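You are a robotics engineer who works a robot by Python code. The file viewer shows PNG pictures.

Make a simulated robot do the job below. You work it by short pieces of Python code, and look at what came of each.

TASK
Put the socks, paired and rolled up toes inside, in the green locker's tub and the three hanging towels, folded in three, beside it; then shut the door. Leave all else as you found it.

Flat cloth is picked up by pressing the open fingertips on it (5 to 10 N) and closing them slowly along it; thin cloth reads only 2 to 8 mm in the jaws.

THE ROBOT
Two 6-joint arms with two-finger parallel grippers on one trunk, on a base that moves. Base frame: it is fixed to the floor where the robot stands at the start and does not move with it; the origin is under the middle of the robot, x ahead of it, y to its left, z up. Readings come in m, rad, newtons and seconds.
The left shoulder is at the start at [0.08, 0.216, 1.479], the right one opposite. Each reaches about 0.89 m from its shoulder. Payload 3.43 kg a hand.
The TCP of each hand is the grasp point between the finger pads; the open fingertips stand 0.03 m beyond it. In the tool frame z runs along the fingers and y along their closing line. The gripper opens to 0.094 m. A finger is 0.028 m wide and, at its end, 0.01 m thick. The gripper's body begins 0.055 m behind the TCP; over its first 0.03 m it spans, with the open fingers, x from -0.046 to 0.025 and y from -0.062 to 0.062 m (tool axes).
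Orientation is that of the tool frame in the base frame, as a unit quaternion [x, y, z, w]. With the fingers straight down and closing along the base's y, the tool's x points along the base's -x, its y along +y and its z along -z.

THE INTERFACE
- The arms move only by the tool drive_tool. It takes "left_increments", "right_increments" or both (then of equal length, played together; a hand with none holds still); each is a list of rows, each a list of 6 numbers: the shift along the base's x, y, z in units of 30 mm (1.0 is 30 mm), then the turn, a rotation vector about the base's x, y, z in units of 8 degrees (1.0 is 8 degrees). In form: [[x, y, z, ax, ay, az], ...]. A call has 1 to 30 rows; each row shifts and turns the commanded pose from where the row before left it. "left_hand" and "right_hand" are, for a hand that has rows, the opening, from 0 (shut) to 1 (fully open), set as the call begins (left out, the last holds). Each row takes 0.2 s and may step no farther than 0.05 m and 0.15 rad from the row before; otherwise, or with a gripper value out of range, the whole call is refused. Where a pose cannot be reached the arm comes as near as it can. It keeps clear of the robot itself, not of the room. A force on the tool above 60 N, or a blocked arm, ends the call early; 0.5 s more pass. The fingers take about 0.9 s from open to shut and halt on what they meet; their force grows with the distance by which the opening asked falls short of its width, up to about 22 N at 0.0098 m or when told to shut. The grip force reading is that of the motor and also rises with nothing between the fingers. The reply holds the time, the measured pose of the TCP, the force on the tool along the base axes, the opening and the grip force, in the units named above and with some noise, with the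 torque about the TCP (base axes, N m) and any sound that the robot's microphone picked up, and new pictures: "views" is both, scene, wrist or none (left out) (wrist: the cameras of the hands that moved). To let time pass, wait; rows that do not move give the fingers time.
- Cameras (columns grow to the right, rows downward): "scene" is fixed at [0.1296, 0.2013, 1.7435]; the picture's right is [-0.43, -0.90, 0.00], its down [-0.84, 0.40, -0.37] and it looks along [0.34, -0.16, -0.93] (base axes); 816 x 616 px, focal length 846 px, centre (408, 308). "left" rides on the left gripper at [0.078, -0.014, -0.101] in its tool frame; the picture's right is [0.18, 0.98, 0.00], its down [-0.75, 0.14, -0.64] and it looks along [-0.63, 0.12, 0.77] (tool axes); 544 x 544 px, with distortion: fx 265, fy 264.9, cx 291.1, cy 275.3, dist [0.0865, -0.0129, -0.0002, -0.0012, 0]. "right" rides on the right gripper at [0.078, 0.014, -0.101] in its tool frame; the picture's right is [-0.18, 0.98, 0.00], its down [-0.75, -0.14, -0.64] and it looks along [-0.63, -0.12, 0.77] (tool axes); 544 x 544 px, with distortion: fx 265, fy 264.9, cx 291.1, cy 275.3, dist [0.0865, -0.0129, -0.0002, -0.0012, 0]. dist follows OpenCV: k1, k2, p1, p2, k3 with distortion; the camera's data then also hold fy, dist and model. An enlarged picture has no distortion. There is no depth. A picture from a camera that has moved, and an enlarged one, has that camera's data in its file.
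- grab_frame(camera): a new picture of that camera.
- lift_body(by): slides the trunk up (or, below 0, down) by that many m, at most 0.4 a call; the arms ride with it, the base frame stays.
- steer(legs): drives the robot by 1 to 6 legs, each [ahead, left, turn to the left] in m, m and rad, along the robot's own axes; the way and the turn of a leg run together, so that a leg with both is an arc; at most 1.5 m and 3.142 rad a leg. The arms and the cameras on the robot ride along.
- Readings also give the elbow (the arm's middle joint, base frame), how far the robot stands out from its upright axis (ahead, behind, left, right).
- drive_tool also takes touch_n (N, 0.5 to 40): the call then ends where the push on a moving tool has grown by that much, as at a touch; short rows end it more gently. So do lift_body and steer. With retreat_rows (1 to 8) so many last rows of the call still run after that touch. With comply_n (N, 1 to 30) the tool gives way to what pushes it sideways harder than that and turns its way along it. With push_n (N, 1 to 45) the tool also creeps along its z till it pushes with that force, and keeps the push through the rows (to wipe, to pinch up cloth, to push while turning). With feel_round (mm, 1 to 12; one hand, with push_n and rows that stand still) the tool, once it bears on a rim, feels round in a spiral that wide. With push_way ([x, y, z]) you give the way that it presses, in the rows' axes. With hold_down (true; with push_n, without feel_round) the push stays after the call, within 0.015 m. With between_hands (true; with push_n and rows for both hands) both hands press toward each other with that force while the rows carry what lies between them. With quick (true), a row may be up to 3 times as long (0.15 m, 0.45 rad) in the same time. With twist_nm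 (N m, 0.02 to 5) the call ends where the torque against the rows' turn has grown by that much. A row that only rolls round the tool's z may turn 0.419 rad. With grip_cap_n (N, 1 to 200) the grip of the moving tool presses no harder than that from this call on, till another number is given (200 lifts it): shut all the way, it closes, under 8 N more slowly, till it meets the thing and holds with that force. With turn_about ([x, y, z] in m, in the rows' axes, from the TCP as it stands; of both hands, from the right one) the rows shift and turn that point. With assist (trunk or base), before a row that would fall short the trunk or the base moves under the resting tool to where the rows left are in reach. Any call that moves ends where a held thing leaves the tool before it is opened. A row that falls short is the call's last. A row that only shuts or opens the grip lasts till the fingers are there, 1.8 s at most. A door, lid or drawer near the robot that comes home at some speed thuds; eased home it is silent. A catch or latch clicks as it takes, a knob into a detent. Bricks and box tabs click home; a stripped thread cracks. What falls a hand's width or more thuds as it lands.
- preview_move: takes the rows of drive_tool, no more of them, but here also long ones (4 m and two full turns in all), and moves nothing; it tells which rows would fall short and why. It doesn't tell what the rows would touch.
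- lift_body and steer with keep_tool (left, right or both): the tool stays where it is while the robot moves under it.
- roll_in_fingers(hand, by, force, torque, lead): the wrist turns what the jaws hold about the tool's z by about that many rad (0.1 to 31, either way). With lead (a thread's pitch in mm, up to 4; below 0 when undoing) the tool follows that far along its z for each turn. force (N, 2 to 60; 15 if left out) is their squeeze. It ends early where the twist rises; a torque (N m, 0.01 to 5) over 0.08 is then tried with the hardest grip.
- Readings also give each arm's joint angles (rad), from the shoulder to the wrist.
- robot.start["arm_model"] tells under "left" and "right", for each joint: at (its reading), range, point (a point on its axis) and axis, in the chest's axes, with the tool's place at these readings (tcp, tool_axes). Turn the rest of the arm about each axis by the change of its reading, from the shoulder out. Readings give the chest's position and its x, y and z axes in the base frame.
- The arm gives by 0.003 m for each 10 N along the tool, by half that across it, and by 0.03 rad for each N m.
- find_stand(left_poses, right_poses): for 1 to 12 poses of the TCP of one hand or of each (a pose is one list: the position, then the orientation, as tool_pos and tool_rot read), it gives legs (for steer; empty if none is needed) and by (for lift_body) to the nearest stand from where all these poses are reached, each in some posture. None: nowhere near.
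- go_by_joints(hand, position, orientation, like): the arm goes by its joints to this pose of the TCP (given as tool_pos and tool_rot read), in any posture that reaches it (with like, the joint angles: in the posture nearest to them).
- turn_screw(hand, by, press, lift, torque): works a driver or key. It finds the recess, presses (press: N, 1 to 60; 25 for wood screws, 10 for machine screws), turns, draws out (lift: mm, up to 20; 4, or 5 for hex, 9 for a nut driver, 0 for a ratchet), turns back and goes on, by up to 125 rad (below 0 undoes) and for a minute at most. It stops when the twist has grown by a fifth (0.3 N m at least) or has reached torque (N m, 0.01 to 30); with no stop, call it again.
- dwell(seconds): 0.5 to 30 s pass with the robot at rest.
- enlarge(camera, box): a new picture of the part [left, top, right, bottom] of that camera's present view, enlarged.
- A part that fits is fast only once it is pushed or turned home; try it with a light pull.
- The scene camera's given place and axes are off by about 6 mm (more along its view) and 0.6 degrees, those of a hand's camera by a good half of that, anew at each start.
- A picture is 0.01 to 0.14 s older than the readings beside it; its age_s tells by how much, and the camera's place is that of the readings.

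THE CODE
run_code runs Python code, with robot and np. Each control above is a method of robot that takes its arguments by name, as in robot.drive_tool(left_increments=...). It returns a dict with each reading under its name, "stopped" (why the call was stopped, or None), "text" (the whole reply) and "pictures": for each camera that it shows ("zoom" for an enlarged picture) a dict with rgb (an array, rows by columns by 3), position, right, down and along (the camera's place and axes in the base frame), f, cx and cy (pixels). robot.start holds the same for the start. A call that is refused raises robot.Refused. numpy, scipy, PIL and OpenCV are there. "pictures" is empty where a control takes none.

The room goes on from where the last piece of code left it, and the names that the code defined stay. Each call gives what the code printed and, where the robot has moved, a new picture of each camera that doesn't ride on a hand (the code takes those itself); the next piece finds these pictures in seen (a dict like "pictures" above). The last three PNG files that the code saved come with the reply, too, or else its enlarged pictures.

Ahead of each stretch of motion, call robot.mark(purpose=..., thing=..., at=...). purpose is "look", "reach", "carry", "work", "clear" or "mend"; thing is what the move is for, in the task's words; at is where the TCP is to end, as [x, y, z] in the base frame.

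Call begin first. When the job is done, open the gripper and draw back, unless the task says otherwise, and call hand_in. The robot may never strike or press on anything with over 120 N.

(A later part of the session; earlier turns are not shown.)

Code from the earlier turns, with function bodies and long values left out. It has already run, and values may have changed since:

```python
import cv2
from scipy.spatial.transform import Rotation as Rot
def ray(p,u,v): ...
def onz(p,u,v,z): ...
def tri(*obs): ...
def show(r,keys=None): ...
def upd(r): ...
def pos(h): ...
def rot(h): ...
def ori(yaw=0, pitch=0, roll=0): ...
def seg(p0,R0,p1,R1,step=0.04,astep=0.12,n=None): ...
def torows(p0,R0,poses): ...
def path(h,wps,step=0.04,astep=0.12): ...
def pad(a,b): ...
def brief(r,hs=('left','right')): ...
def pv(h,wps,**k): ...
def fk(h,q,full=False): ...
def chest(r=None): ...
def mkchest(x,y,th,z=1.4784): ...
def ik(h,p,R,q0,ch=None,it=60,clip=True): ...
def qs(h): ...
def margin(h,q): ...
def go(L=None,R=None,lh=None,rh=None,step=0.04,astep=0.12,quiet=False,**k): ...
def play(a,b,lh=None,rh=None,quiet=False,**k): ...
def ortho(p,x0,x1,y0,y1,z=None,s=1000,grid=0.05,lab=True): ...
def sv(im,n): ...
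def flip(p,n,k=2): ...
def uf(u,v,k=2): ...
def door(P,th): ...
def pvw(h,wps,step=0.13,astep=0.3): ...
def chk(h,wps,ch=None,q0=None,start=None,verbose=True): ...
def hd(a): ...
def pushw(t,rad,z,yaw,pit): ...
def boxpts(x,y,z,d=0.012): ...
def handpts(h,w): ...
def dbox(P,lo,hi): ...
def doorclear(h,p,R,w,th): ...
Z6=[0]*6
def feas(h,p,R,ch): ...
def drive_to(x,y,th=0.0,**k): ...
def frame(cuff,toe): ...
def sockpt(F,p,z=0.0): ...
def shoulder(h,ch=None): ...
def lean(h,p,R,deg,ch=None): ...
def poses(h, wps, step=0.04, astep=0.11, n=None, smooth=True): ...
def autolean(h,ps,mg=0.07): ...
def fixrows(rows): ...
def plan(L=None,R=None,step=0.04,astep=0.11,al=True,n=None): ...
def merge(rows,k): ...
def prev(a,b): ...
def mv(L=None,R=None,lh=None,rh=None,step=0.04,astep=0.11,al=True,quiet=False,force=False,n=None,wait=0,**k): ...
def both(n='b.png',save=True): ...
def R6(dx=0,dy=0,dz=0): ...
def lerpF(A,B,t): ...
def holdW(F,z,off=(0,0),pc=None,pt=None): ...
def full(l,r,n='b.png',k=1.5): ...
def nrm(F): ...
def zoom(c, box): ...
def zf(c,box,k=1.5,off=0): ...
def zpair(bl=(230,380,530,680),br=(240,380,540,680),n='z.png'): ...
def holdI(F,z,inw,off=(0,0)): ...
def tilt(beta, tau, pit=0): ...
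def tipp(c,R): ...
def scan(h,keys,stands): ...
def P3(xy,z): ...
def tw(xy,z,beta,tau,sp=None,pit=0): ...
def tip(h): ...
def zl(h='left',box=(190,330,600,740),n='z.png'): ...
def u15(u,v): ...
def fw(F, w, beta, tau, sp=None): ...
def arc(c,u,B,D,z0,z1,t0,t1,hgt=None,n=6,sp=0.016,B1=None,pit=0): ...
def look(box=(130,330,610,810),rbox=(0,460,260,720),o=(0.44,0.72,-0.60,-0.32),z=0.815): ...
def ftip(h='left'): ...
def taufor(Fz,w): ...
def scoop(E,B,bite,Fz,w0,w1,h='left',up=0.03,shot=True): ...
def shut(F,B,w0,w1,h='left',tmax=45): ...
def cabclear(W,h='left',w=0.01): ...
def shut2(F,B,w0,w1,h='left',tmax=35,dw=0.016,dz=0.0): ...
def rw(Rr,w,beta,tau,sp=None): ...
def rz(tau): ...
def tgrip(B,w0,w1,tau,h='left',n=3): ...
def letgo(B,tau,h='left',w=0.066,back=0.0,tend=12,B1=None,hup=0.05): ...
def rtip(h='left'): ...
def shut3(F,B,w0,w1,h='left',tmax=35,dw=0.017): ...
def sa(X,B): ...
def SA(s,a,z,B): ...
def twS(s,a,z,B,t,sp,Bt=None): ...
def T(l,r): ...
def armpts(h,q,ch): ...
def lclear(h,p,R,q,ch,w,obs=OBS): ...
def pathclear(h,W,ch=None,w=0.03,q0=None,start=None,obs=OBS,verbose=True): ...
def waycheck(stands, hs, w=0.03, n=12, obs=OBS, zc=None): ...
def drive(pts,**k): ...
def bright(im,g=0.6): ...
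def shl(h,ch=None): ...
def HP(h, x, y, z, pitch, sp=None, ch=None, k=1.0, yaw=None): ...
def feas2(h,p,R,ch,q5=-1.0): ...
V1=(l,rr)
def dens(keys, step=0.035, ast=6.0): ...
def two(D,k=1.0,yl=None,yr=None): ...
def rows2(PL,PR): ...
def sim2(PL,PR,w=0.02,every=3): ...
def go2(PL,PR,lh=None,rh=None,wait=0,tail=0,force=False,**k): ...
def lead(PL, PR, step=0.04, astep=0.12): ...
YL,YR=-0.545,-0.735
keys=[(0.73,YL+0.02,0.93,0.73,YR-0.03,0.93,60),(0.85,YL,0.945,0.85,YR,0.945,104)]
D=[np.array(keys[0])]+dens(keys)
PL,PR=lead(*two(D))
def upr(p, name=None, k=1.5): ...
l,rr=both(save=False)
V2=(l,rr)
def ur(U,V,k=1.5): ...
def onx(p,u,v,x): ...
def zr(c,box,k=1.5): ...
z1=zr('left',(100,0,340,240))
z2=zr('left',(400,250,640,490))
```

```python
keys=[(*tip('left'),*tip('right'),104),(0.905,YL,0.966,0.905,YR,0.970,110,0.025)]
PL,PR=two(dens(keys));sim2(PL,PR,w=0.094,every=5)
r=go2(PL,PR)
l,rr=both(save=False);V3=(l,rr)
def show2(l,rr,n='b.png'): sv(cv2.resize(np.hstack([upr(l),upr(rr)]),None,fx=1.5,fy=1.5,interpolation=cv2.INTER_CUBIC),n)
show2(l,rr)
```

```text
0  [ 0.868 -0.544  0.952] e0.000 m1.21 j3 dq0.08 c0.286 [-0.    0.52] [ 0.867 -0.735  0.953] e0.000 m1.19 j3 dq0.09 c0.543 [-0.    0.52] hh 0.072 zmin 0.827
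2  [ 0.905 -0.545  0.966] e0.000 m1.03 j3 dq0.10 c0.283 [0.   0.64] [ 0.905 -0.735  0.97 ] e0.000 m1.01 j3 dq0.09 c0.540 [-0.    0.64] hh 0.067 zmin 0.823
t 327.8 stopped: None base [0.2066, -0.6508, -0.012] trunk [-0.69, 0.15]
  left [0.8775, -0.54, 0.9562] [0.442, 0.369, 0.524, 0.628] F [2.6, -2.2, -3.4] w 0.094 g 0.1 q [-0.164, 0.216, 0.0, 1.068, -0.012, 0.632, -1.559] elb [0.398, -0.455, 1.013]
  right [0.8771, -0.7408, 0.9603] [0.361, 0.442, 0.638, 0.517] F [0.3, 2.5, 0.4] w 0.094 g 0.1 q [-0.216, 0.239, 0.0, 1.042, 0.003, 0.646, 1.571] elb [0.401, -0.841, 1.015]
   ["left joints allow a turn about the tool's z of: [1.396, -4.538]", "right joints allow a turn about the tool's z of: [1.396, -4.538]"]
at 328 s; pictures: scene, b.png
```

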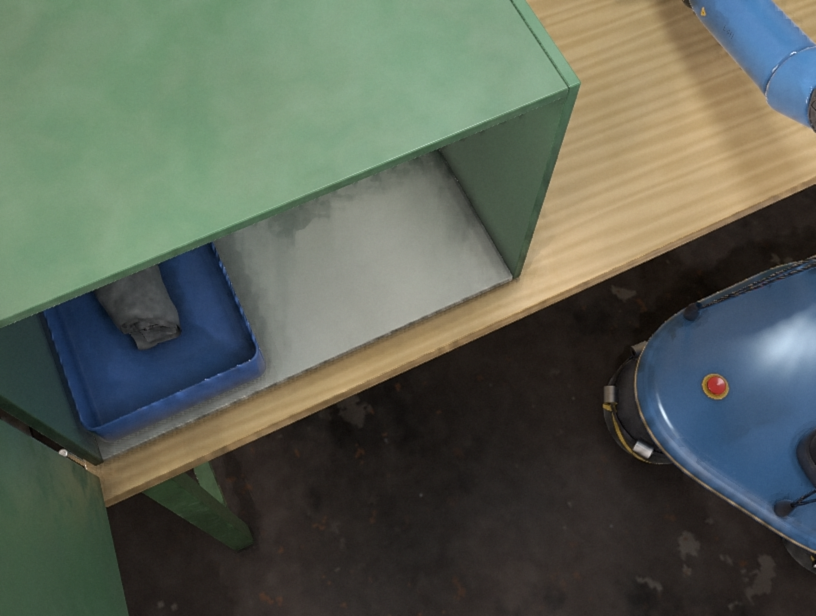

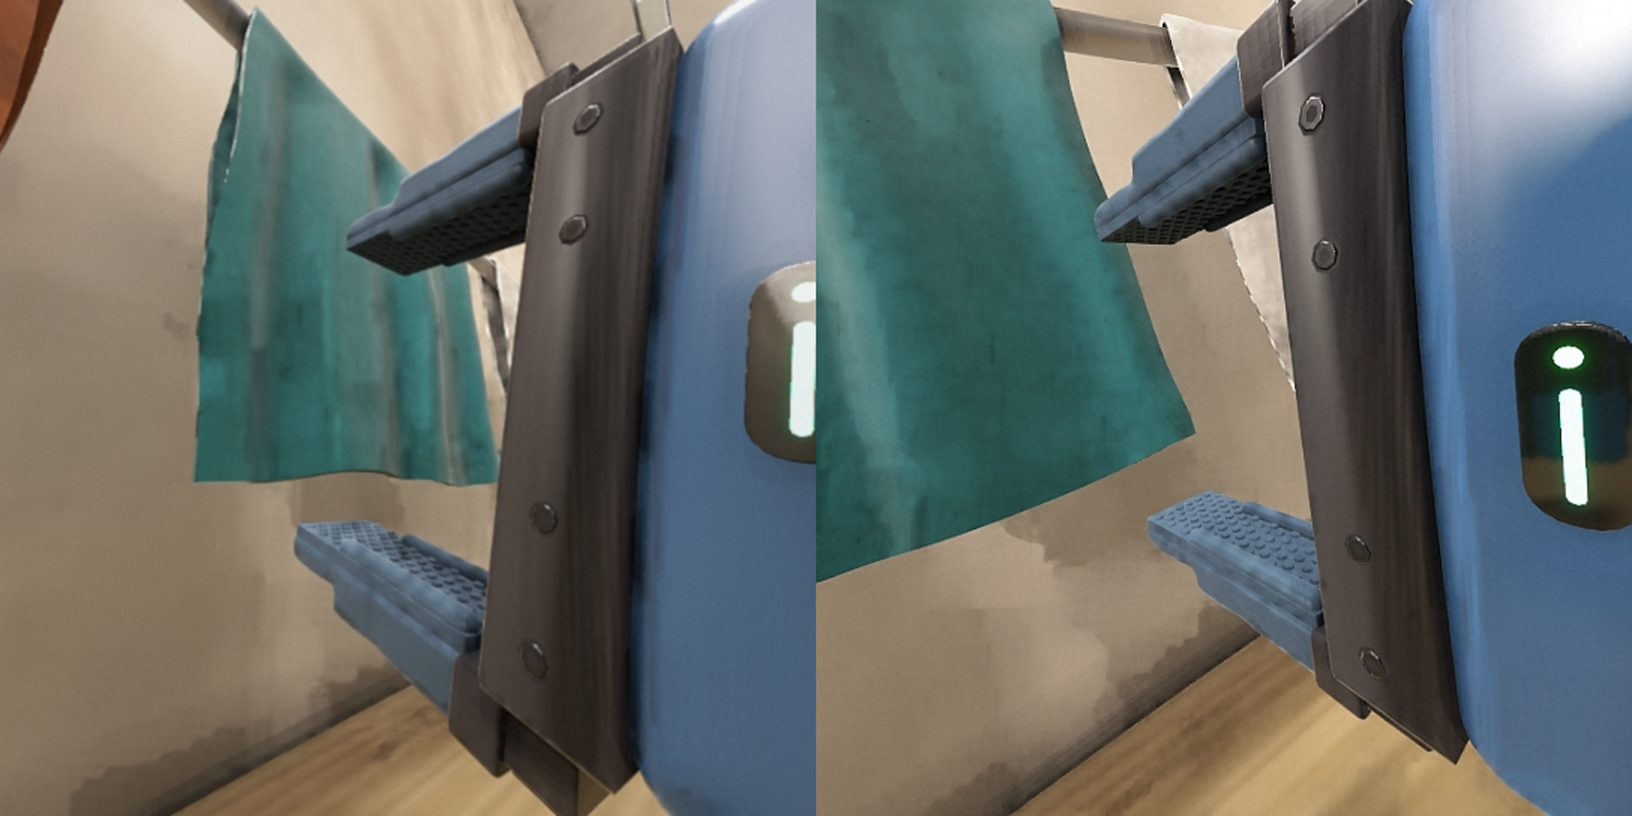

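```python
print('left corner',tri((V2[0],*ur(142,433)),(V3[0],*ur(194,481))))
print('left corner3',tri((V2[0],*ur(142,433)),(V3[0],*ur(194,481)),(V1[0],*uf(548,330,1.5))))
print('right corner',tri((V2[1],*ur(338,393)),(V3[1],*ur(1195-816,433))))
print('right corner',tri((V2[0],*ur(440,453)),(V3[1],*ur(1195-816,433)),(V2[1],*ur(338,393))))
print('left top',tri((V2[0],*ur(228,8)),(V3[0],*ur(256,8))))
def ony(p,u,v,y):
    o,d=ray(p,u,v);return o+d*(y-o[1])/d[1]
for uv in [(194,481),(250,483),(300,479),(345,472)]: print(uv,onz(V3[0],*ur(*uv),0.942),onz(V3[0],*ur(*uv),0.939))
for uv in [(379,433),(300,468),(200,510),(100,548),(5,580)]: print(uv,onx(V3[1],*ur(*uv),0.955),onx(V3[1],*ur(*uv),0.965))
z1=zr('left',(160,380,400,620));z2=zr('right',(200,380,440,620));show2(z1,z2,'z.png')
```

```text
left corner (array([ 0.9545, -0.5166,  0.9347]), [0.0001, 0.0001])
left corner3 (array([ 0.9864, -0.5295,  0.9402]), [0.0021, 0.0012, 0.0009])
right corner (array([ 0.9606, -0.7567,  0.9493]), [0.0002, 0.0002])
right corner (array([ 0.9502, -0.7535,  0.9471]), [0.0029, 0.0019, 0.0011])
left top (array([ 0.9542, -0.5264,  1.2225]), [0.0, 0.0])
(194, 481) [ 0.9955 -0.5349  0.942 ] [ 0.9785 -0.5273  0.939 ]
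(250, 483) [ 0.996  -0.5619  0.942 ] [ 0.9789 -0.5519  0.939 ]
(300, 479) [ 0.9794 -0.5794  0.942 ] [ 0.9637 -0.5678  0.939 ]
(345, 472) [ 0.9552 -0.5883  0.942 ] [ 0.9417 -0.576   0.939 ]
(379, 433) [ 0.955  -0.7547  0.9492] [ 0.965  -0.7584  0.9498]
(300, 468) [ 0.955  -0.7135  0.9465] [ 0.965  -0.715   0.9469]
(200, 510) [ 0.955  -0.6731  0.9448] [ 0.965  -0.6726  0.9452]
(100, 548) [ 0.955  -0.6422  0.9449] [ 0.965  -0.64    0.9453]
(5, 580) [ 0.955  -0.6188  0.9463] [ 0.965  -0.6154  0.9468]
at 328 s; pictures: z.png
```

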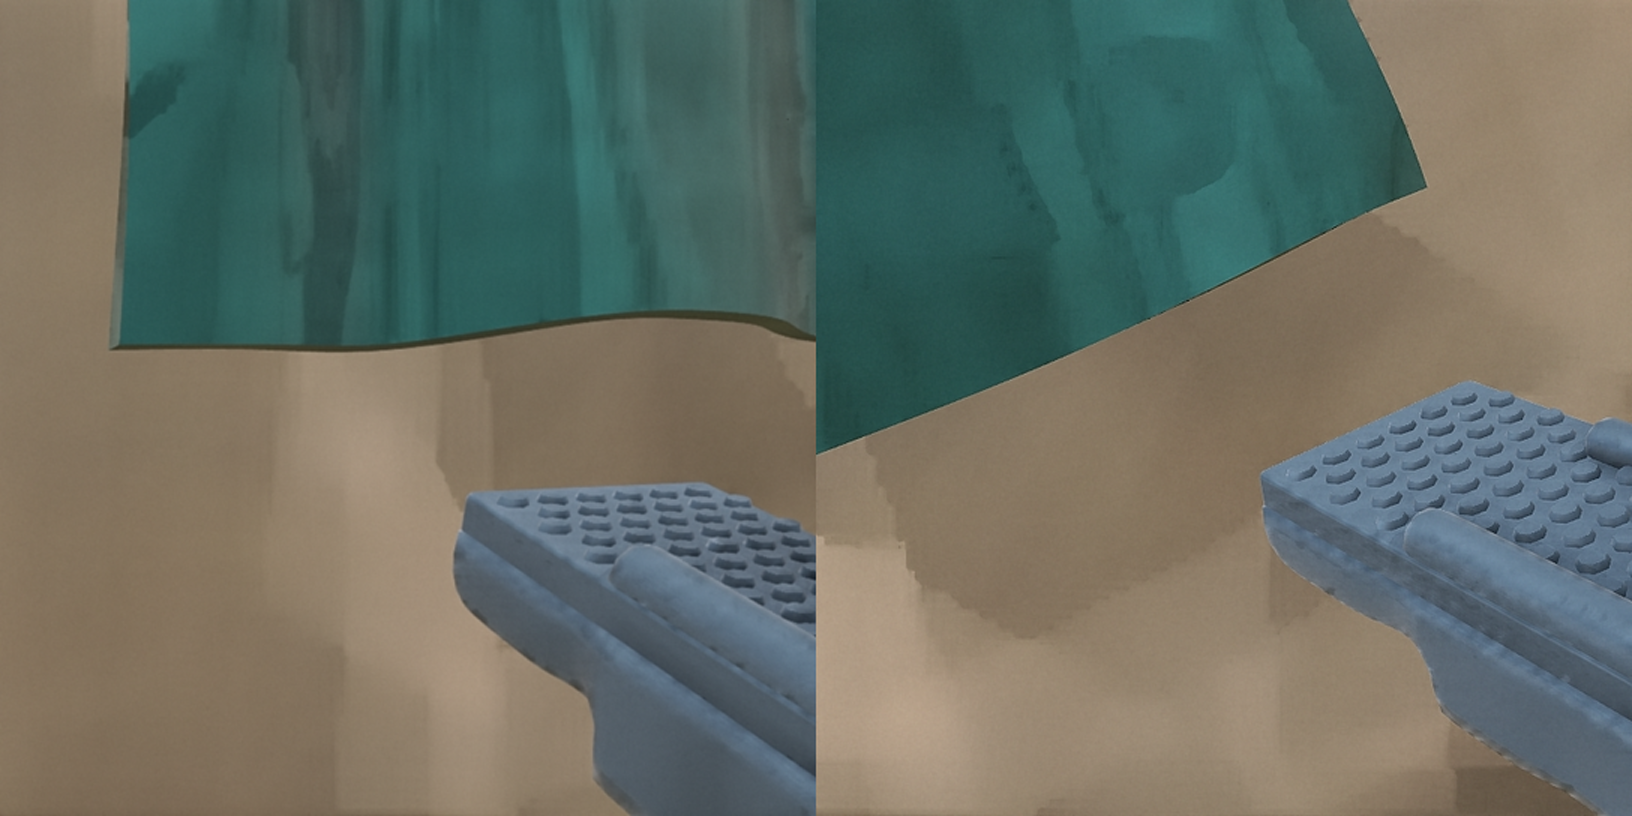

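```python
for h,z,uv in [('left',z1,[(468,492),(707,483)]),('right',z2,[(446,472),(652,381)])]:
    for sx,p in zip((0.014,-0.014),uv):
        X=pos(h)+rot(h).apply([sx,-0.047,0.03]);o,d=ray(z,*ur(*p));v=X-o;print(h,np.round(v-d*(v@d),4))
YL,YR=-0.539,-0.736
keys=[(*tip('left'),*tip('right'),110),(0.94,YL,0.967,0.945,YR,0.979,110,0.02),(0.968,YL,0.968,0.973,YR,0.981,110,0.015)]
PL,PR=two(dens(keys));sim2(PL,PR,w=0.094,every=5)
r=go2(PL,PR)
l,rr=both(save=False);V4=(l,rr);show2(l,rr)
```

```text
left [0.0016 0.0027 0.0055]
left [0.0021 0.0025 0.0057]
right [-0.0007 -0.0047  0.0026]
right [-0.0014 -0.0047  0.003 ]
0  [ 0.917 -0.543  0.967] e0.000 m0.97 j3 dq0.06 c0.282 [0.   0.66] [ 0.918 -0.735  0.974] e0.000 m0.97 j3 dq0.04 c0.540 [0.   0.64] hh 0.068 zmin 0.824
4  [ 0.968 -0.539  0.968] e0.000 m0.66 j3 dq0.10 c0.280 [0.   0.77] [ 0.973 -0.736  0.981] e0.000 m0.66 j3 dq0.10 c0.539 [0.   0.74] hh 0.067 zmin 0.825
t 329.8 stopped: None base [0.2066, -0.6508, -0.012] trunk [-0.69, 0.15]
  left [0.9402, -0.535, 0.9574] [0.434, 0.373, 0.534, 0.623] F [1.8, -1.0, -3.2] w 0.094 g 0.1 q [-0.143, 0.461, 0.0, 0.688, 0.0, 0.775, -1.569] elb [0.478, -0.465, 1.051]
  right [0.9461, -0.7417, 0.9699] [0.362, 0.445, 0.63, 0.523] F [1.1, 2.0, 0.5] w 0.094 g 0.1 q [-0.19, 0.492, 0.0, 0.684, -0.016, 0.745, 1.578] elb [0.483, -0.83, 1.057]
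   ["left joints allow a turn about the tool's z of: [1.396, -4.538]", "right joints allow a turn about the tool's z of: [1.396, -4.538]"]
at 330 s; pictures: scene, b.png
```

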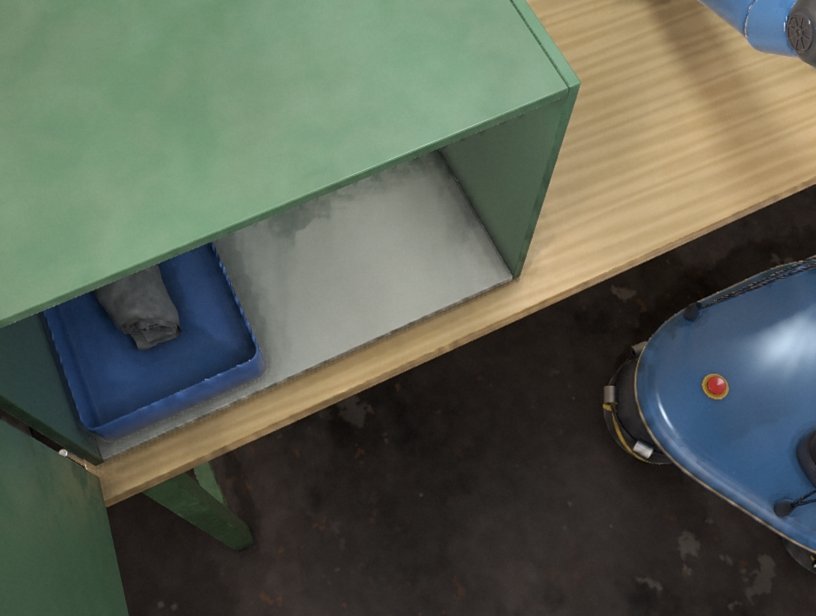

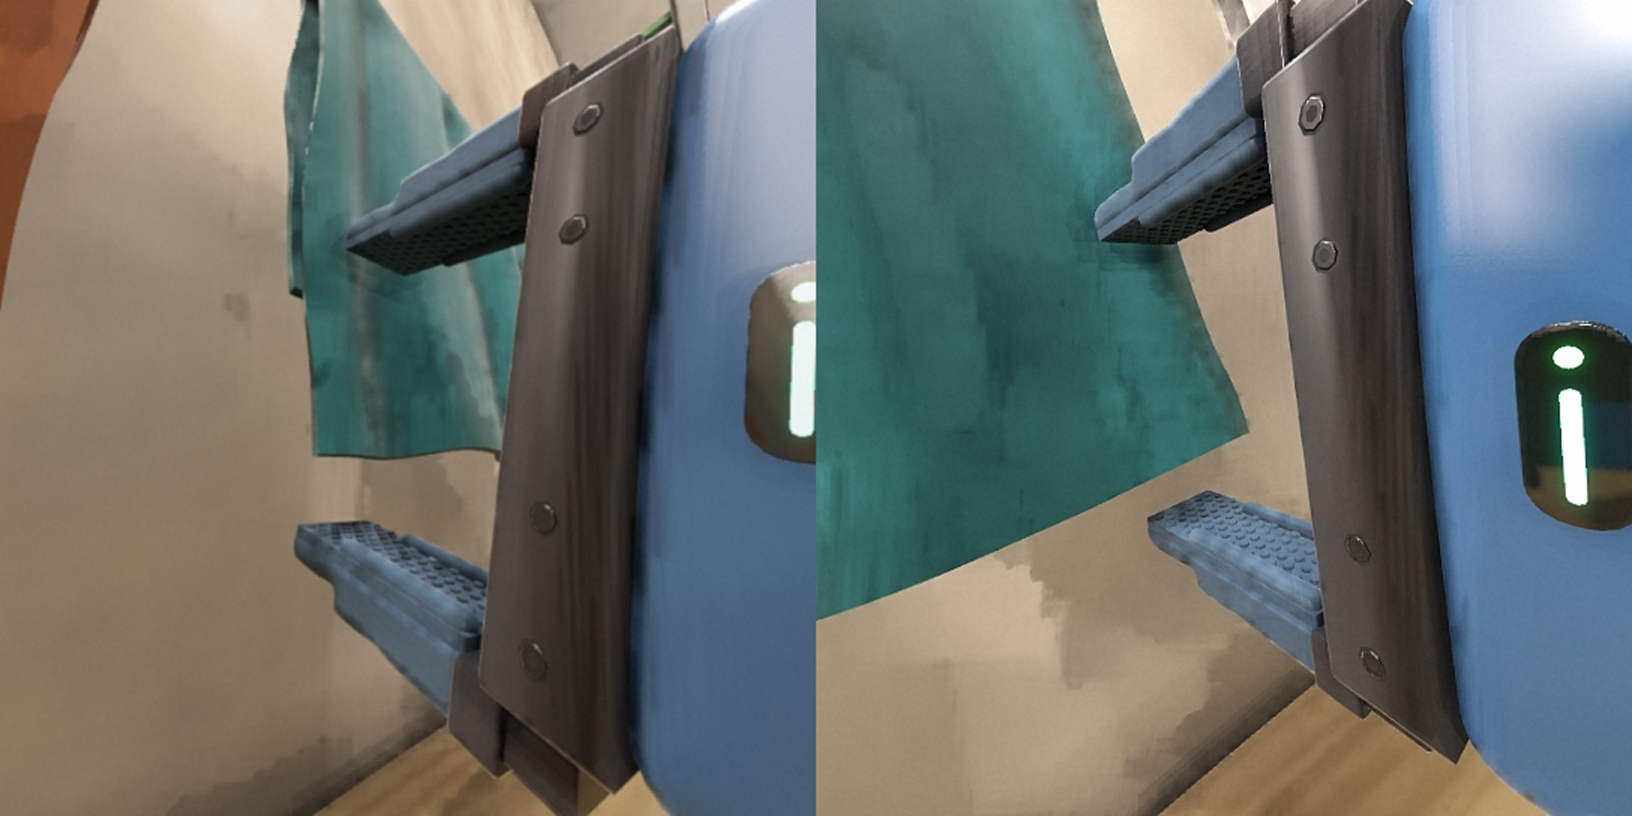

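```python
print('left corner',tri((V2[0],*ur(142,433)),(V3[0],*ur(194,481)),(V4[0],*ur(314,455))))
print('left corner',tri((V3[0],*ur(194,481)),(V4[0],*ur(314,455))))
print('right corner',tri((V2[1],*ur(338,393)),(V3[1],*ur(379,433)),(V4[1],*ur(1248-816,433))))
print('back corner',ony(V4[0],*ur(290,292),-0.533),onx(V4[0],*ur(290,292),0.98))
print(rtip('left'),ftip('left'),rtip('right'),ftip('right'))
```

```text
left corner (array([ 0.9621, -0.5195,  0.9358]), [0.0004, 0.0005, 0.0004])
left corner (array([ 0.9644, -0.5211,  0.9363]), [0.0003, 0.0003])
right corner (array([ 0.9781, -0.7619,  0.95  ]), [0.0008, 0.0014, 0.0014])
back corner [ 0.9983 -0.533   1.0188] [ 0.98   -0.5212  1.0039]
[ 0.9841 -0.5418  0.9237] [ 0.952  -0.5367  1.0119] [ 0.9896 -0.7336  0.936 ] [ 0.9579 -0.7389  1.0243]
at 330 s; pictures: none, as the robot has not moved
```

```python
def cen(up,pitch,w=0.094):
    t=np.radians(pitch);return np.array(up)-w/2*np.array([np.cos(t),0,np.sin(t)])
pl=cen([0.957,-0.539,1.016],114);pr=cen([0.959,-0.738,1.029],114);print(pl,pr)
PL,PR=two([np.r_[pl,pr,114]]);sim2(PL,PR,w=0.094)
r=go2(PL,PR)
l,rr=both(save=False);show2(l,rr,'z0.png')
print(rtip('left'),rtip('right'))
robot.mark(purpose='work',thing='teal towel',at=[float(x) for x in pos('left')])
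d=[0,0,-0.002/0.03,0,0,0]
r=play([Z6,Z6,d,d,d,Z6],[Z6,Z6,d,d,d,Z6],0.0,0.0)
l,rr=both(save=False);show2(l,rr)
```

```text
[ 0.9761 -0.539   0.9731] [ 0.9781 -0.738   0.9861]
0  [ 0.976 -0.539  0.973] e0.000 m0.35 j3 dq0.30 c0.281 [0. 1.] [ 0.978 -0.738  0.986] e0.000 m0.42 j3 dq0.23 c0.539 [-0.    0.94] hh 0.068 zmin 0.813
t 330.5 stopped: None base [0.2067, -0.6508, -0.012] trunk [-0.69, 0.15]
  left [0.9491, -0.5351, 0.9609] [0.413, 0.354, 0.549, 0.635] F [2.3, 0.2, -4.3] w 0.094 g 0.1 q [-0.141, 0.618, 0.0, 0.363, 0.002, 1.011, -1.578] elb [0.523, -0.471, 1.085]
  right [0.9512, -0.7424, 0.9743] [0.352, 0.415, 0.644, 0.537] F [2.0, 1.6, 0.6] w 0.094 g 0.0 q [-0.195, 0.604, 0.0, 0.443, 0.016, 0.944, 1.564] elb [0.515, -0.823, 1.082]
   ["left joints allow a turn about the tool's z of: [1.396, -4.538]", "right joints allow a turn about the tool's z of: [1.396, -4.538]"]
[ 0.9952 -0.5418  0.9303] [ 0.997  -0.734   0.9436]
t 334.7 stopped: None base [0.2066, -0.6508, -0.012] trunk [-0.69, 0.15]
  left [0.948, -0.5344, 0.9562] [0.413, 0.355, 0.549, 0.634] F [3.1, -0.8, -3.3] w 0.0138 g 21.9 q [-0.141, 0.665, 0.0, 0.25, 0.0, 1.075, -1.576] elb [0.536, -0.473, 1.096]
  right [0.951, -0.7427, 0.9684] [0.352, 0.415, 0.644, 0.537] F [3.1, 3.7, 1.2] w 0.0063 g 21.4 q [-0.195, 0.661, 0.0, 0.307, 0.014, 1.023, 1.566] elb [0.5299, -0.82, 1.095]
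   ["left joints allow a turn about the tool's z of: [0.0, 0.0]", "right joints allow a turn about the tool's z of: [1.396, -4.538]"]
at 335 s; pictures: scene, z0.png, b.png
```

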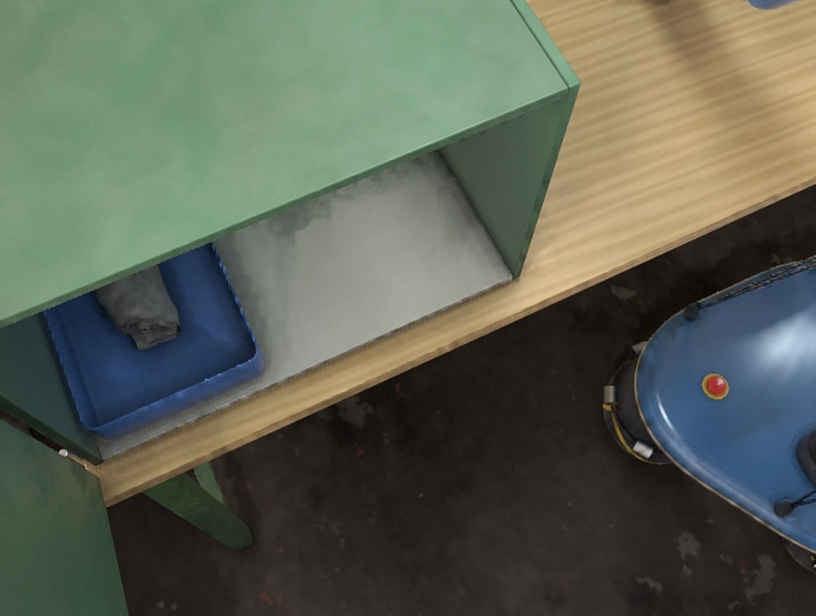

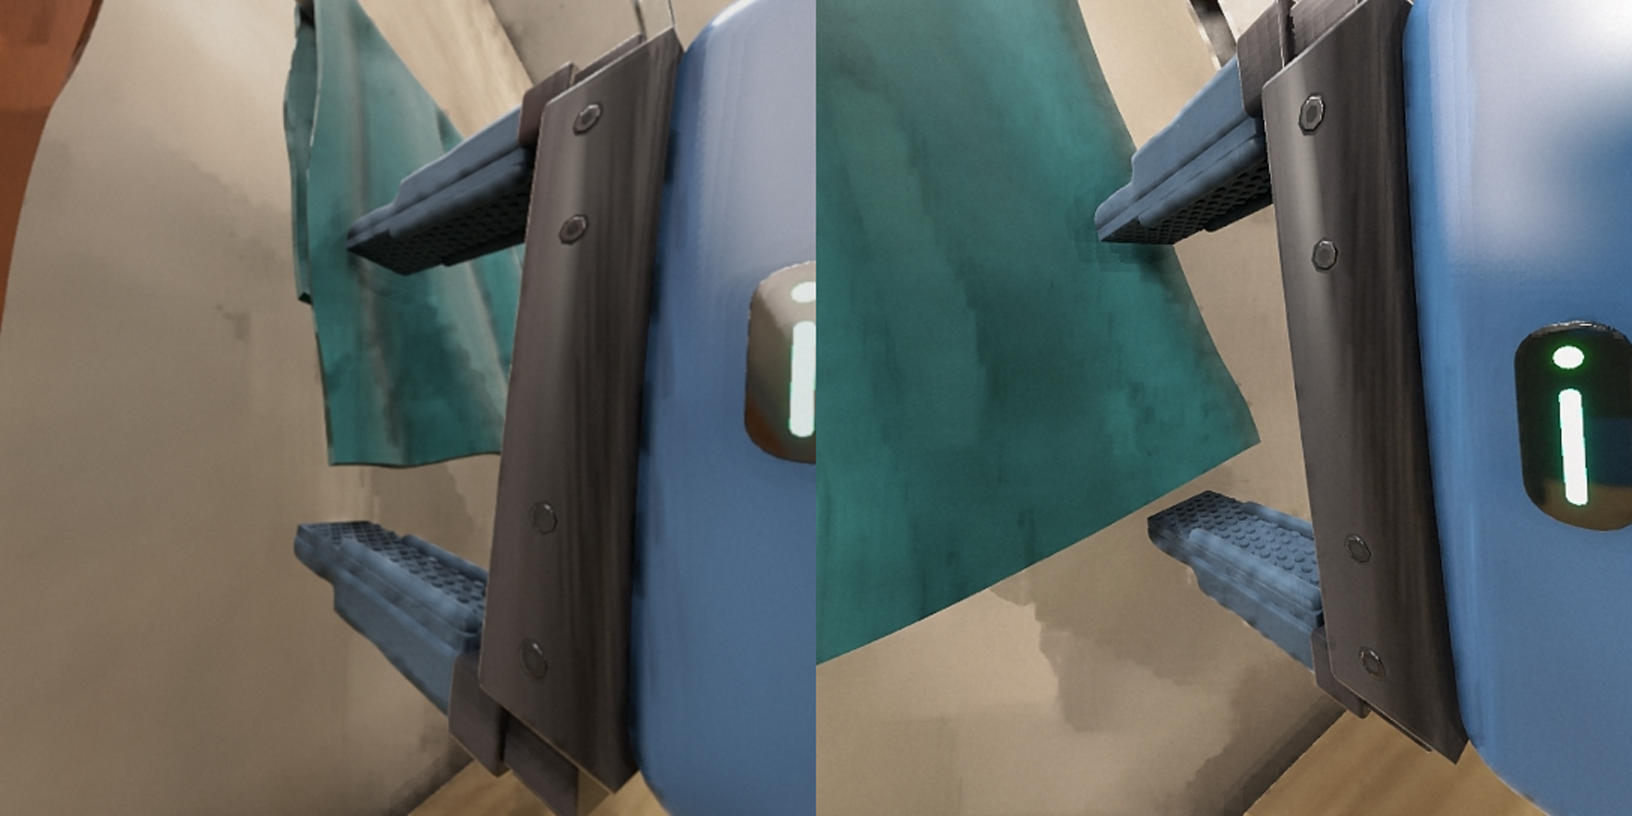

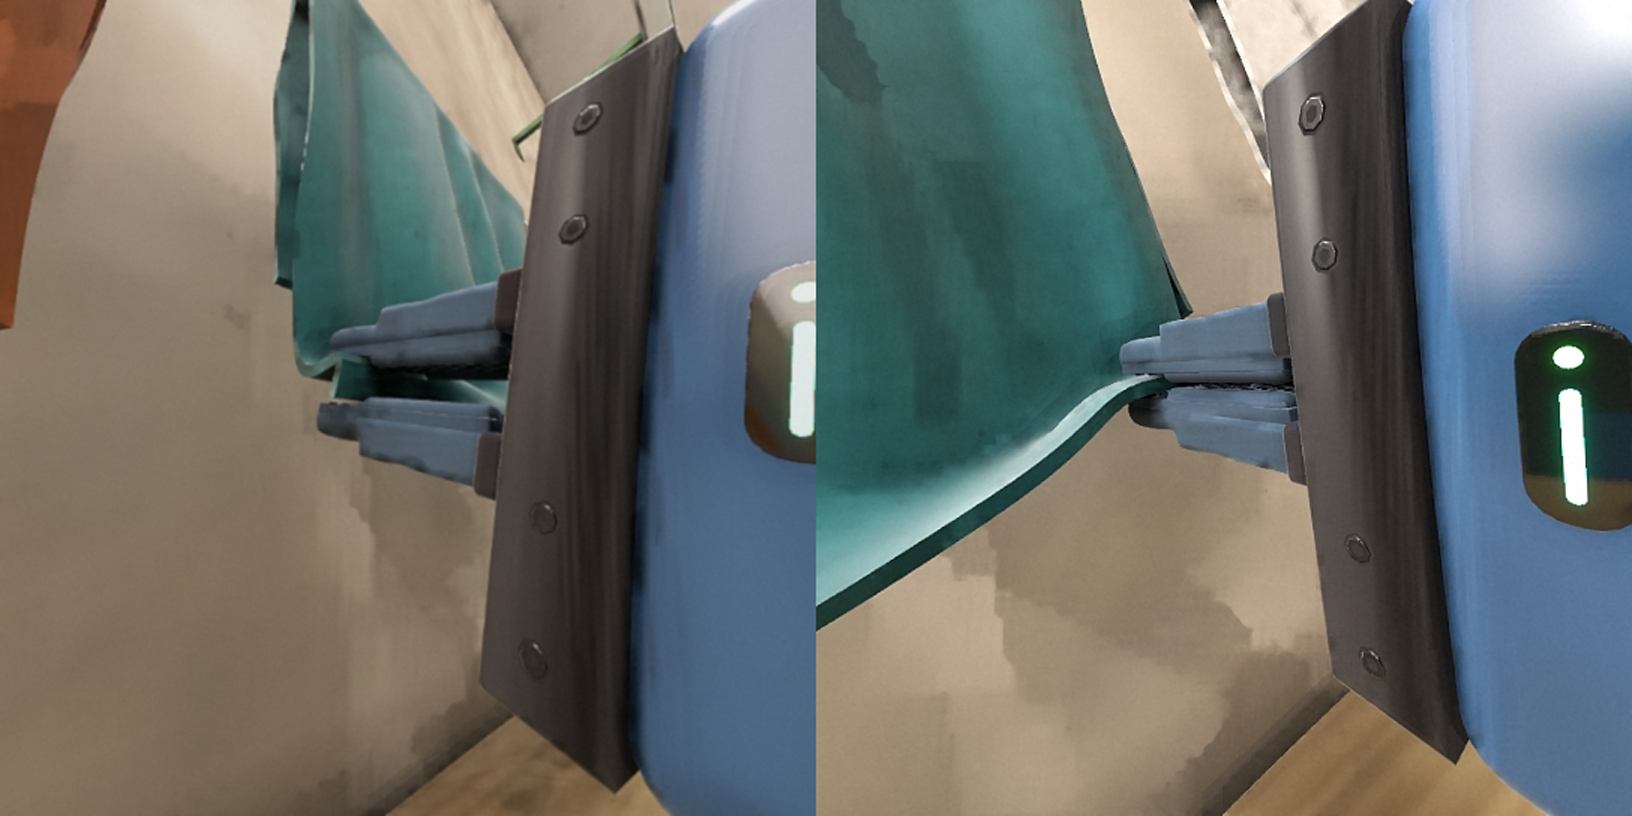

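```python
z1=zr('left',(280,300,440,460));z2=zr('right',(260,300,420,460))
def show2b(l,rr,n='z.png',g=0.7): sv(cv2.resize(bright(np.hstack([upr(l),upr(rr)]),g),None,fx=1.5,fy=1.5,interpolation=cv2.INTER_CUBIC),n)
show2b(z1,z2)
```

```text
at 335 s; pictures: z.png
```

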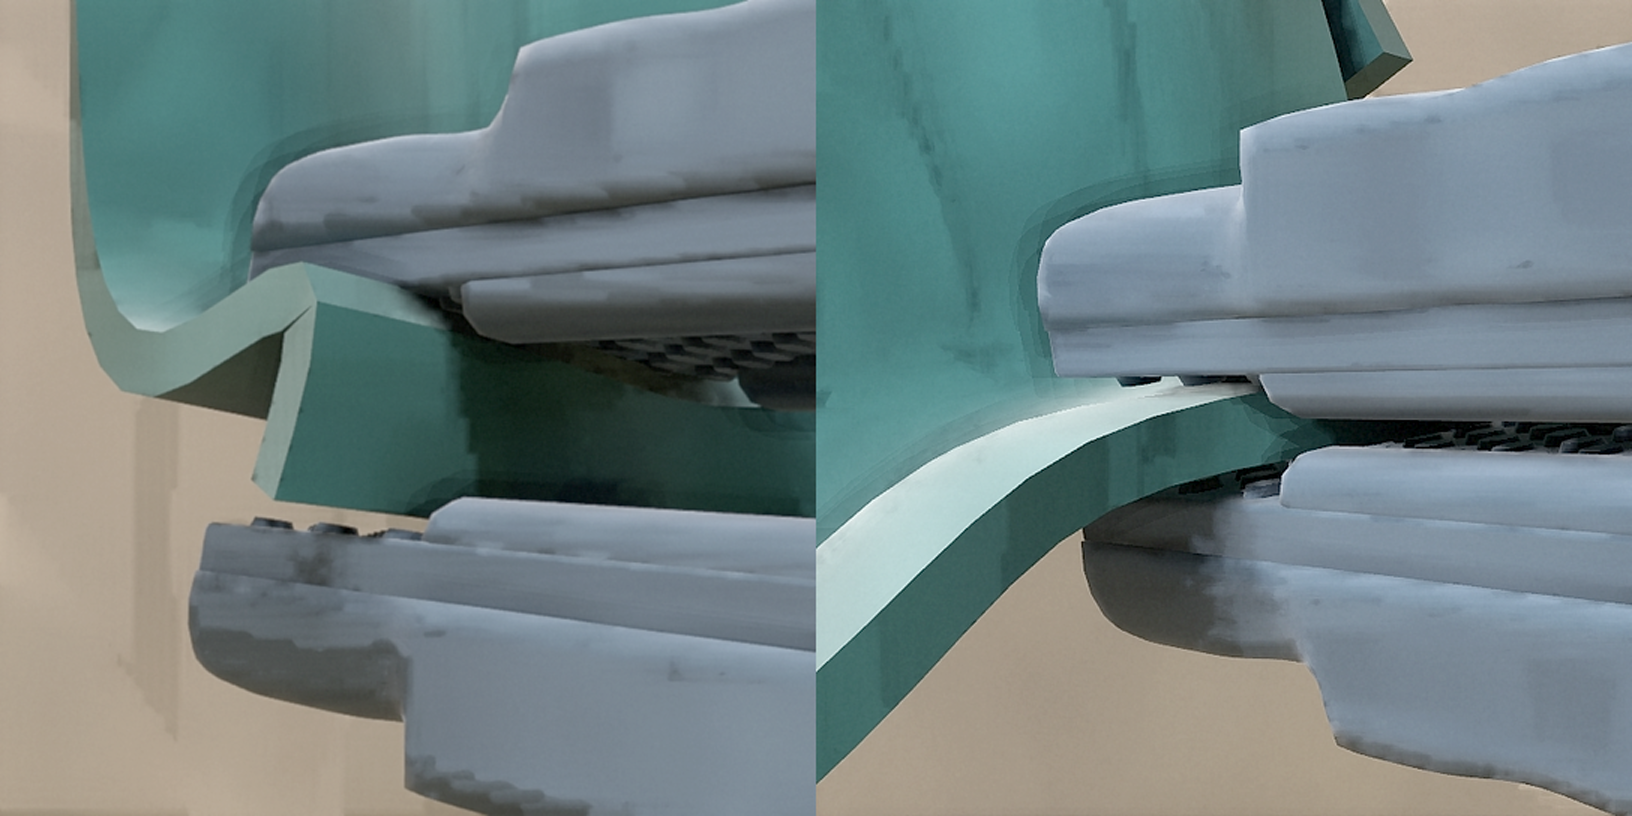

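```python
from scipy.interpolate import PchipInterpolator
def curve(keys,ast=6.5):
    # smooth curve through keys (xl,yl,zl,xr,yr,zr,pitch,step)
    K=np.array([k[:7] for k in keys],float);T=[0]
    for i in range(1,len(K)):
        a,b=K[i-1],K[i];st=keys[i][7] if len(keys[i])>7 else 0.035
        T.append(T[-1]+max(np.linalg.norm(b[:3]-a[:3])/st,np.linalg.norm(b[3:6]-a[3:6])/st,abs(b[6]-a[6])/ast,1e-3))
    n=int(np.ceil(T[-1]));return list(PchipInterpolator(T,K)(np.arange(1,n+1)/n*T[-1]))
def pitchof(h): z=rot(h).apply([0,0,1]);return np.degrees(np.arctan2(np.hypot(z[0],z[1])*np.sign(z[0]),-z[2]))
def here(): return (*tip('left'),*tip('right'),(pitchof('left')+pitchof('right'))/2)
def K(x,z,p,st=0.035,yl=None,yr=None,dx=0): return (x+dx/2,YL if yl is None else yl,z,x-dx/2,YR if yr is None else yr,z,p,st)
YL,YR=-0.540,-0.738
keys=[here(),K(0.92,1.00,104,0.025),K(0.83,1.12,92),K(0.79,1.30,88,0.04),K(0.77,1.50,95,0.04),K(0.745,1.71,108,0.035)]
PL,PR=two(curve(keys));sim2(PL,PR,every=2);print(prev(*rows2(PL,PR)))
```

```text
0  [ 0.954 -0.539  0.977] e0.000 m0.84 j3 dq0.63 c0.281 [0.   0.67] [ 0.955 -0.738  0.984] e0.000 m0.83 j3 dq0.55 c0.541 [-0.    0.66] hh 0.070 zmin 0.835
2  [ 0.911 -0.54   1.007] e0.000 m1.18 j3 dq0.22 c0.283 [0.   0.26] [ 0.911 -0.738  1.005] e0.000 m1.21 j3 dq0.21 c0.544 [-0.    0.27] hh 0.075 zmin 0.895
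4  [ 0.865 -0.54   1.058] e0.000 m0.77 j3 dq0.20 c0.291 [-0.   -0.12] [ 0.865 -0.738  1.055] e0.000 m0.80 j3 dq0.20 c0.547 [-0.   -0.11] hh 0.080 zmin 0.975
6  [ 0.83  -0.54   1.121] e0.000 m0.46 j3 dq0.16 c0.290 [-0.   -0.46] [ 0.83  -0.738  1.121] e0.000 m0.48 j3 dq0.16 c0.549 [ 0.   -0.46] hh 0.084 zmin 1.053
8  [ 0.809 -0.54   1.193] e0.000 m0.24 j3 dq0.17 c0.289 [-0.   -0.79] [ 0.809 -0.738  1.193] e0.000 m0.27 j3 dq0.17 c0.550 [ 0.   -0.79] hh 0.086 zmin 1.132
10  [ 0.794 -0.54   1.273] e0.000 m0.09 j3 dq0.18 c0.286 [-0.   -1.15] [ 0.794 -0.738  1.273] e0.000 m0.11 j3 dq0.17 c0.559 [ 0.   -1.14] hh 0.087 zmin 1.214
12  [ 0.784 -0.54   1.351] e0.000 m0.02 j3 dq0.13 c0.286 [-0.   -1.45] [ 0.784 -0.738  1.351] e0.000 m0.05 j3 dq0.13 c0.577 [ 0.   -1.43] hh 0.089 zmin 1.291
14  [ 0.777 -0.54   1.431] e0.000 m0.02 j3 dq0.12 c0.292 [-0.   -1.64] [ 0.777 -0.738  1.431] e0.000 m0.05 j3 dq0.12 c0.602 [ 0.   -1.61] hh 0.090 zmin 1.364
16  [ 0.769 -0.54   1.506] e0.000 m0.07 j3 dq0.11 c0.302 [-0.   -1.75] [ 0.769 -0.738  1.506] e0.000 m0.10 j3 dq0.11 c0.610 [ 0.   -1.72] hh 0.090 zmin 1.430
18  [ 0.761 -0.54   1.577] e0.000 m0.15 j3 dq0.09 c0.313 [-0.   -1.81] [ 0.761 -0.738  1.577] e0.000 m0.17 j3 dq0.09 c0.603 [ 0.   -1.77] hh 0.091 zmin 1.484
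20  [ 0.753 -0.54   1.645] e0.000 m0.21 j5 dq0.08 c0.322 [-0.  -1.8] [ 0.753 -0.738  1.645] e0.000 m0.24 j5 dq0.08 c0.604 [ 0.   -1.77] hh 0.091 zmin 1.533
22  [ 0.745 -0.54   1.71 ] e0.000 m0.26 j5 dq0.06 c0.330 [-0.   -1.75] [ 0.745 -0.738  1.71 ] e0.000 m0.29 j5 dq0.06 c0.611 [ 0.   -1.71] hh 0.090 zmin 1.576
True
at 335 s; pictures: scene
```

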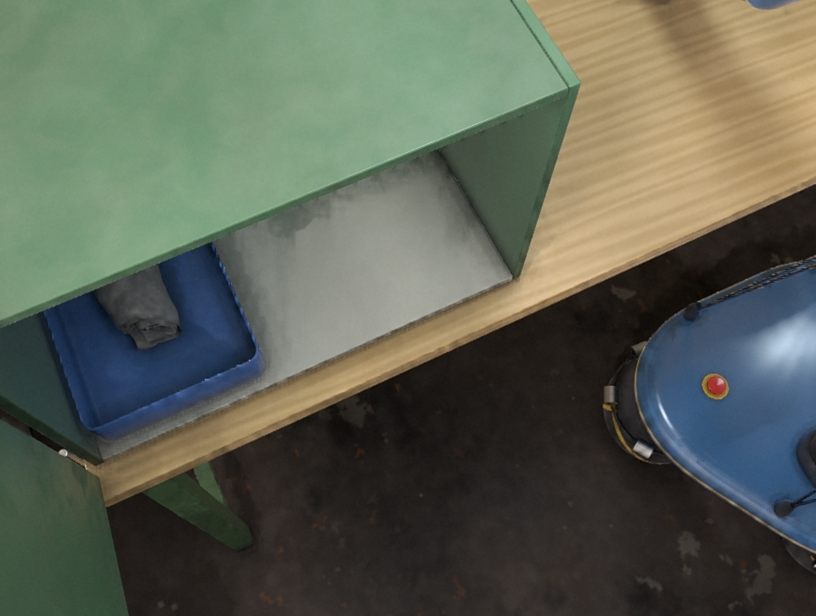

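```python
ch=chest()
for x,z in [(0.50,0.99),(0.52,0.98),(0.54,0.96),(0.56,0.94),(0.58,1.05),(0.66,1.14),(0.74,1.22),(0.85,1.33),(0.87,1.35),(0.68,0.815),(0.84,0.803),(0.86,0.803),(0.875,0.803),(0.50,0.82),(0.53,0.81)]:
    ok=[]
    for pt in range(-25,100,5):
        p,R=HP('left',x,YL,z,pt);e,m,ec,q=feas2('left',p,R,ch)
        if e<1e-3 and m[0]>0.03 and ec>0.19: ok.append(pt)
    print(x,z,ok)
```

```text
0.5 0.99 [70, 75, 80, 85, 90, 95]
0.52 0.98 [65, 70, 75, 80, 85, 90, 95]
0.54 0.96 [60, 65, 70, 75, 80, 85, 90, 95]
0.56 0.94 [20, 25, 30, 40, 45, 50, 55, 60, 65, 70, 75, 80, 85, 90, 95]
0.58 1.05 [80, 85, 90, 95]
0.66 1.14 [95]
0.74 1.22 [95]
0.85 1.33 [60, 65, 70, 75, 80, 85, 90, 95]
0.87 1.35 [60, 65, 70, 75, 80, 85, 90, 95]
0.68 0.815 [-10, -5, 0, 5, 10, 15, 20, 25, 30, 35, 40, 45, 50, 55, 60, 65, 70, 75, 80, 85, 90, 95]
0.84 0.803 [-5, 0, 5, 10, 15, 20, 25, 30, 35, 40, 45, 50, 55, 60, 65, 70, 75, 80, 85, 90, 95]
0.86 0.803 [-5, 0, 5, 10, 15, 20, 25, 30, 35, 40, 45, 50, 55, 60, 65, 70, 75, 80, 85, 90, 95]
0.875 0.803 [0, 5, 10, 15, 20, 25, 30, 35, 40, 45, 50, 55, 60, 65, 70, 75, 80, 85, 90, 95]
0.5 0.82 [-5, 0, 5, 10, 15, 20, 25, 30, 35, 40, 45, 50, 55, 60, 65, 70, 75, 80, 85, 90, 95]
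0.53 0.81 [-5, 0, 5, 10, 15, 20, 25, 30, 35, 40, 45, 50, 55, 60, 65, 70, 75, 80, 85, 90, 95]
at 335 s; pictures: none, as the robot has not moved
```

```python
keys=[here(),K(0.925,1.00,104,0.022),K(0.845,1.12,92),K(0.815,1.30,86,0.04),K(0.79,1.50,92,0.04),K(0.745,1.72,106,0.035)]
PL,PR=two(curve(keys));sim2(PL,PR,every=6)
robot.mark(purpose='carry',thing='teal towel',at=[float(x) for x in PL[-1][0]])
r=go2(PL[:15],PR[:15])
l,rr=both(save=False);show2(l,rr)
```

```text
0  [ 0.957 -0.539  0.976] e0.000 m0.80 j3 dq0.59 c0.281 [0.   0.69] [ 0.958 -0.738  0.984] e0.000 m0.79 j3 dq0.52 c0.541 [-0.    0.68] hh 0.070 zmin 0.833
6  [ 0.844 -0.54   1.125] e0.000 m0.49 j3 dq0.18 c0.291 [-0.   -0.47] [ 0.844 -0.738  1.125] e0.000 m0.51 j3 dq0.18 c0.548 [ 0.   -0.47] hh 0.082 zmin 1.058
12  [ 0.807 -0.54   1.361] e0.000 m0.10 j3 dq0.12 c0.286 [-0.   -1.49] [ 0.807 -0.738  1.361] e0.000 m0.13 j3 dq0.12 c0.580 [ 0.   -1.47] hh 0.085 zmin 1.304
18  [ 0.775 -0.54   1.588] e0.000 m0.17 j5 dq0.09 c0.316 [-0.   -1.84] [ 0.775 -0.738  1.588] e0.000 m0.20 j5 dq0.09 c0.606 [ 0.  -1.8] hh 0.089 zmin 1.507
22  [ 0.745 -0.54   1.72 ] e0.000 m0.22 j5 dq0.06 c0.332 [-0.   -1.79] [ 0.745 -0.738  1.72 ] e0.000 m0.25 j5 dq0.06 c0.615 [ 0.   -1.76] hh 0.091 zmin 1.595
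PREVIEW 15 right hand would fall short: row 5 (row 5: the arm can't take that pose from this posture; short by 0.017 m and 0.035 rad; another posture of the arm reaches the last pose; with assist the robot looks for a place from which the rows are in reach)
Traceback (most recent call last):
  File "code137", line 4, in <module>
    r=go2(PL[:15],PR[:15])
  File "code126", line 27, in go2
    if not prev(a,b) and not force: raise RuntimeError('not in reach')
                                    ^^^^^^^^^^^^^^^^^^^^^^^^^^^^^^^^^^
RuntimeError: not in reach
at 335 s; pictures: scene
```

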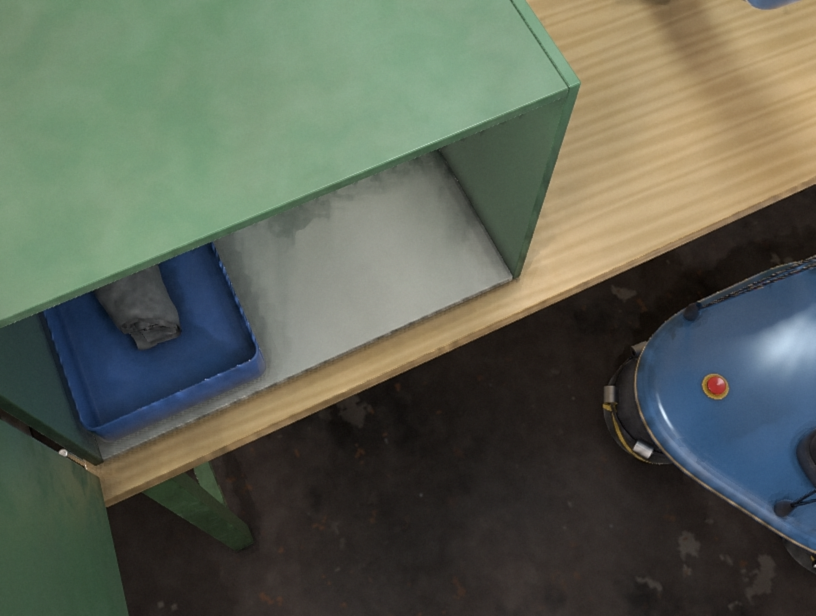

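```python
def q5min(PL,PR):
    ch=chest();m=9
    for h,P in(('left',PL),('right',PR)):
        q=qs(h)
        for x in P: q,e=ik(h,x[0],x[1],q,ch);m=min(m,abs(q[5]))
    return m
def path2(keys,**kw):
    best=None
    for f in [1,1.04,0.96,1.08,0.92,1.13,0.87,1.2]:
        ks=[keys[0]]+[tuple(k[:7])+(k[7]*f,) for k in keys[1:]]
        P=two(curve(ks,ast=6.5*f),**kw);m=q5min(*P)
        if best is None or m>best[0]: best=(m,P)
        if m>0.05: break
    print('q5min %.3f n %d'%(best[0],len(best[1][0])));return best[1]
PL,PR=path2(keys);print(prev(*rows2(PL,PR)))
i=[k for k,x in enumerate(PL) if x[0][2]>1.42][0]
r=go2(PL[:i],PR[:i]);REST=(PL[i:],PR[i:])
l,rr=both(save=False);show2(l,rr)
```

```text
q5min 0.093 n 23
PREVIEW 23 right hand would fall short: row 5 (row 5: the arm can't take that pose from this posture; short by 0.017 m and 0.035 rad; another posture of the arm reaches the last pose; with assist the robot looks for a place from which the rows are in reach)
False
PREVIEW 14 right hand would fall short: row 5 (row 5: the arm can't take that pose from this posture; short by 0.017 m and 0.035 rad; another posture of the arm reaches the last pose; with assist the robot looks for a place from which the rows are in reach)
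Traceback (most recent call last):
  File "code138", line 17, in <module>
    r=go2(PL[:i],PR[:i]);REST=(PL[i:],PR[i:])
  File "code126", line 27, in go2
    if not prev(a,b) and not force: raise RuntimeError('not in reach')
                                    ^^^^^^^^^^^^^^^^^^^^^^^^^^^^^^^^^^
RuntimeError: not in reach
at 335 s; pictures: scene
```

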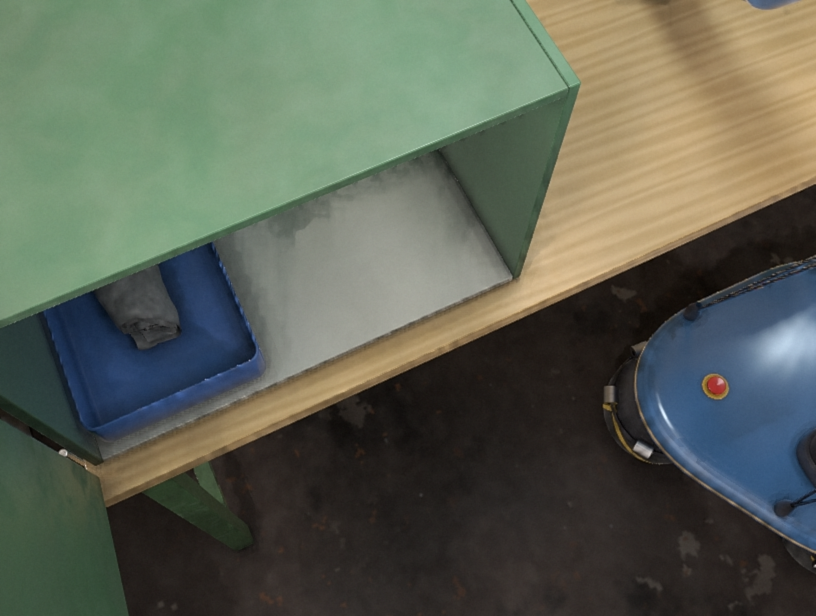

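```python
def yawed(P,d):
    Rz=Rot.from_euler('z',d,degrees=True)
    return [(tipp(p+0.03*R.apply([0,0,1]),Rz*R),Rz*R) for p,R,*_ in P]
def pv1(h,P):
    rows=torows(pos(h),rot(h),P);k=int(np.ceil(len(rows)/30))
    t=robot.preview_move(**{h+'_increments':merge(rows,k)})['text'];return 'fall short' not in t
for h,P in(('left',PL),('right',PR)):
    print(h,[(d,pv1(h,yawed(P,d))) for d in np.round(np.arange(-2,2.1,0.25),2).tolist()])
```

```text
left [(-2.0, False), (-1.75, False), (-1.5, False), (-1.25, False), (-1.0, False), (-0.75, False), (-0.5, True), (-0.25, True), (0.0, True), (0.25, False), (0.5, False), (0.75, False), (1.0, False), (1.25, False), (1.5, False), (1.75, False), (2.0, False)]
right [(-2.0, False), (-1.75, False), (-1.5, False), (-1.25, False), (-1.0, False), (-0.75, False), (-0.5, True), (-0.25, True), (0.0, False), (0.25, False), (0.5, False), (0.75, False), (1.0, False), (1.25, False), (1.5, False), (1.75, False), (2.0, False)]
at 335 s; pictures: scene
```

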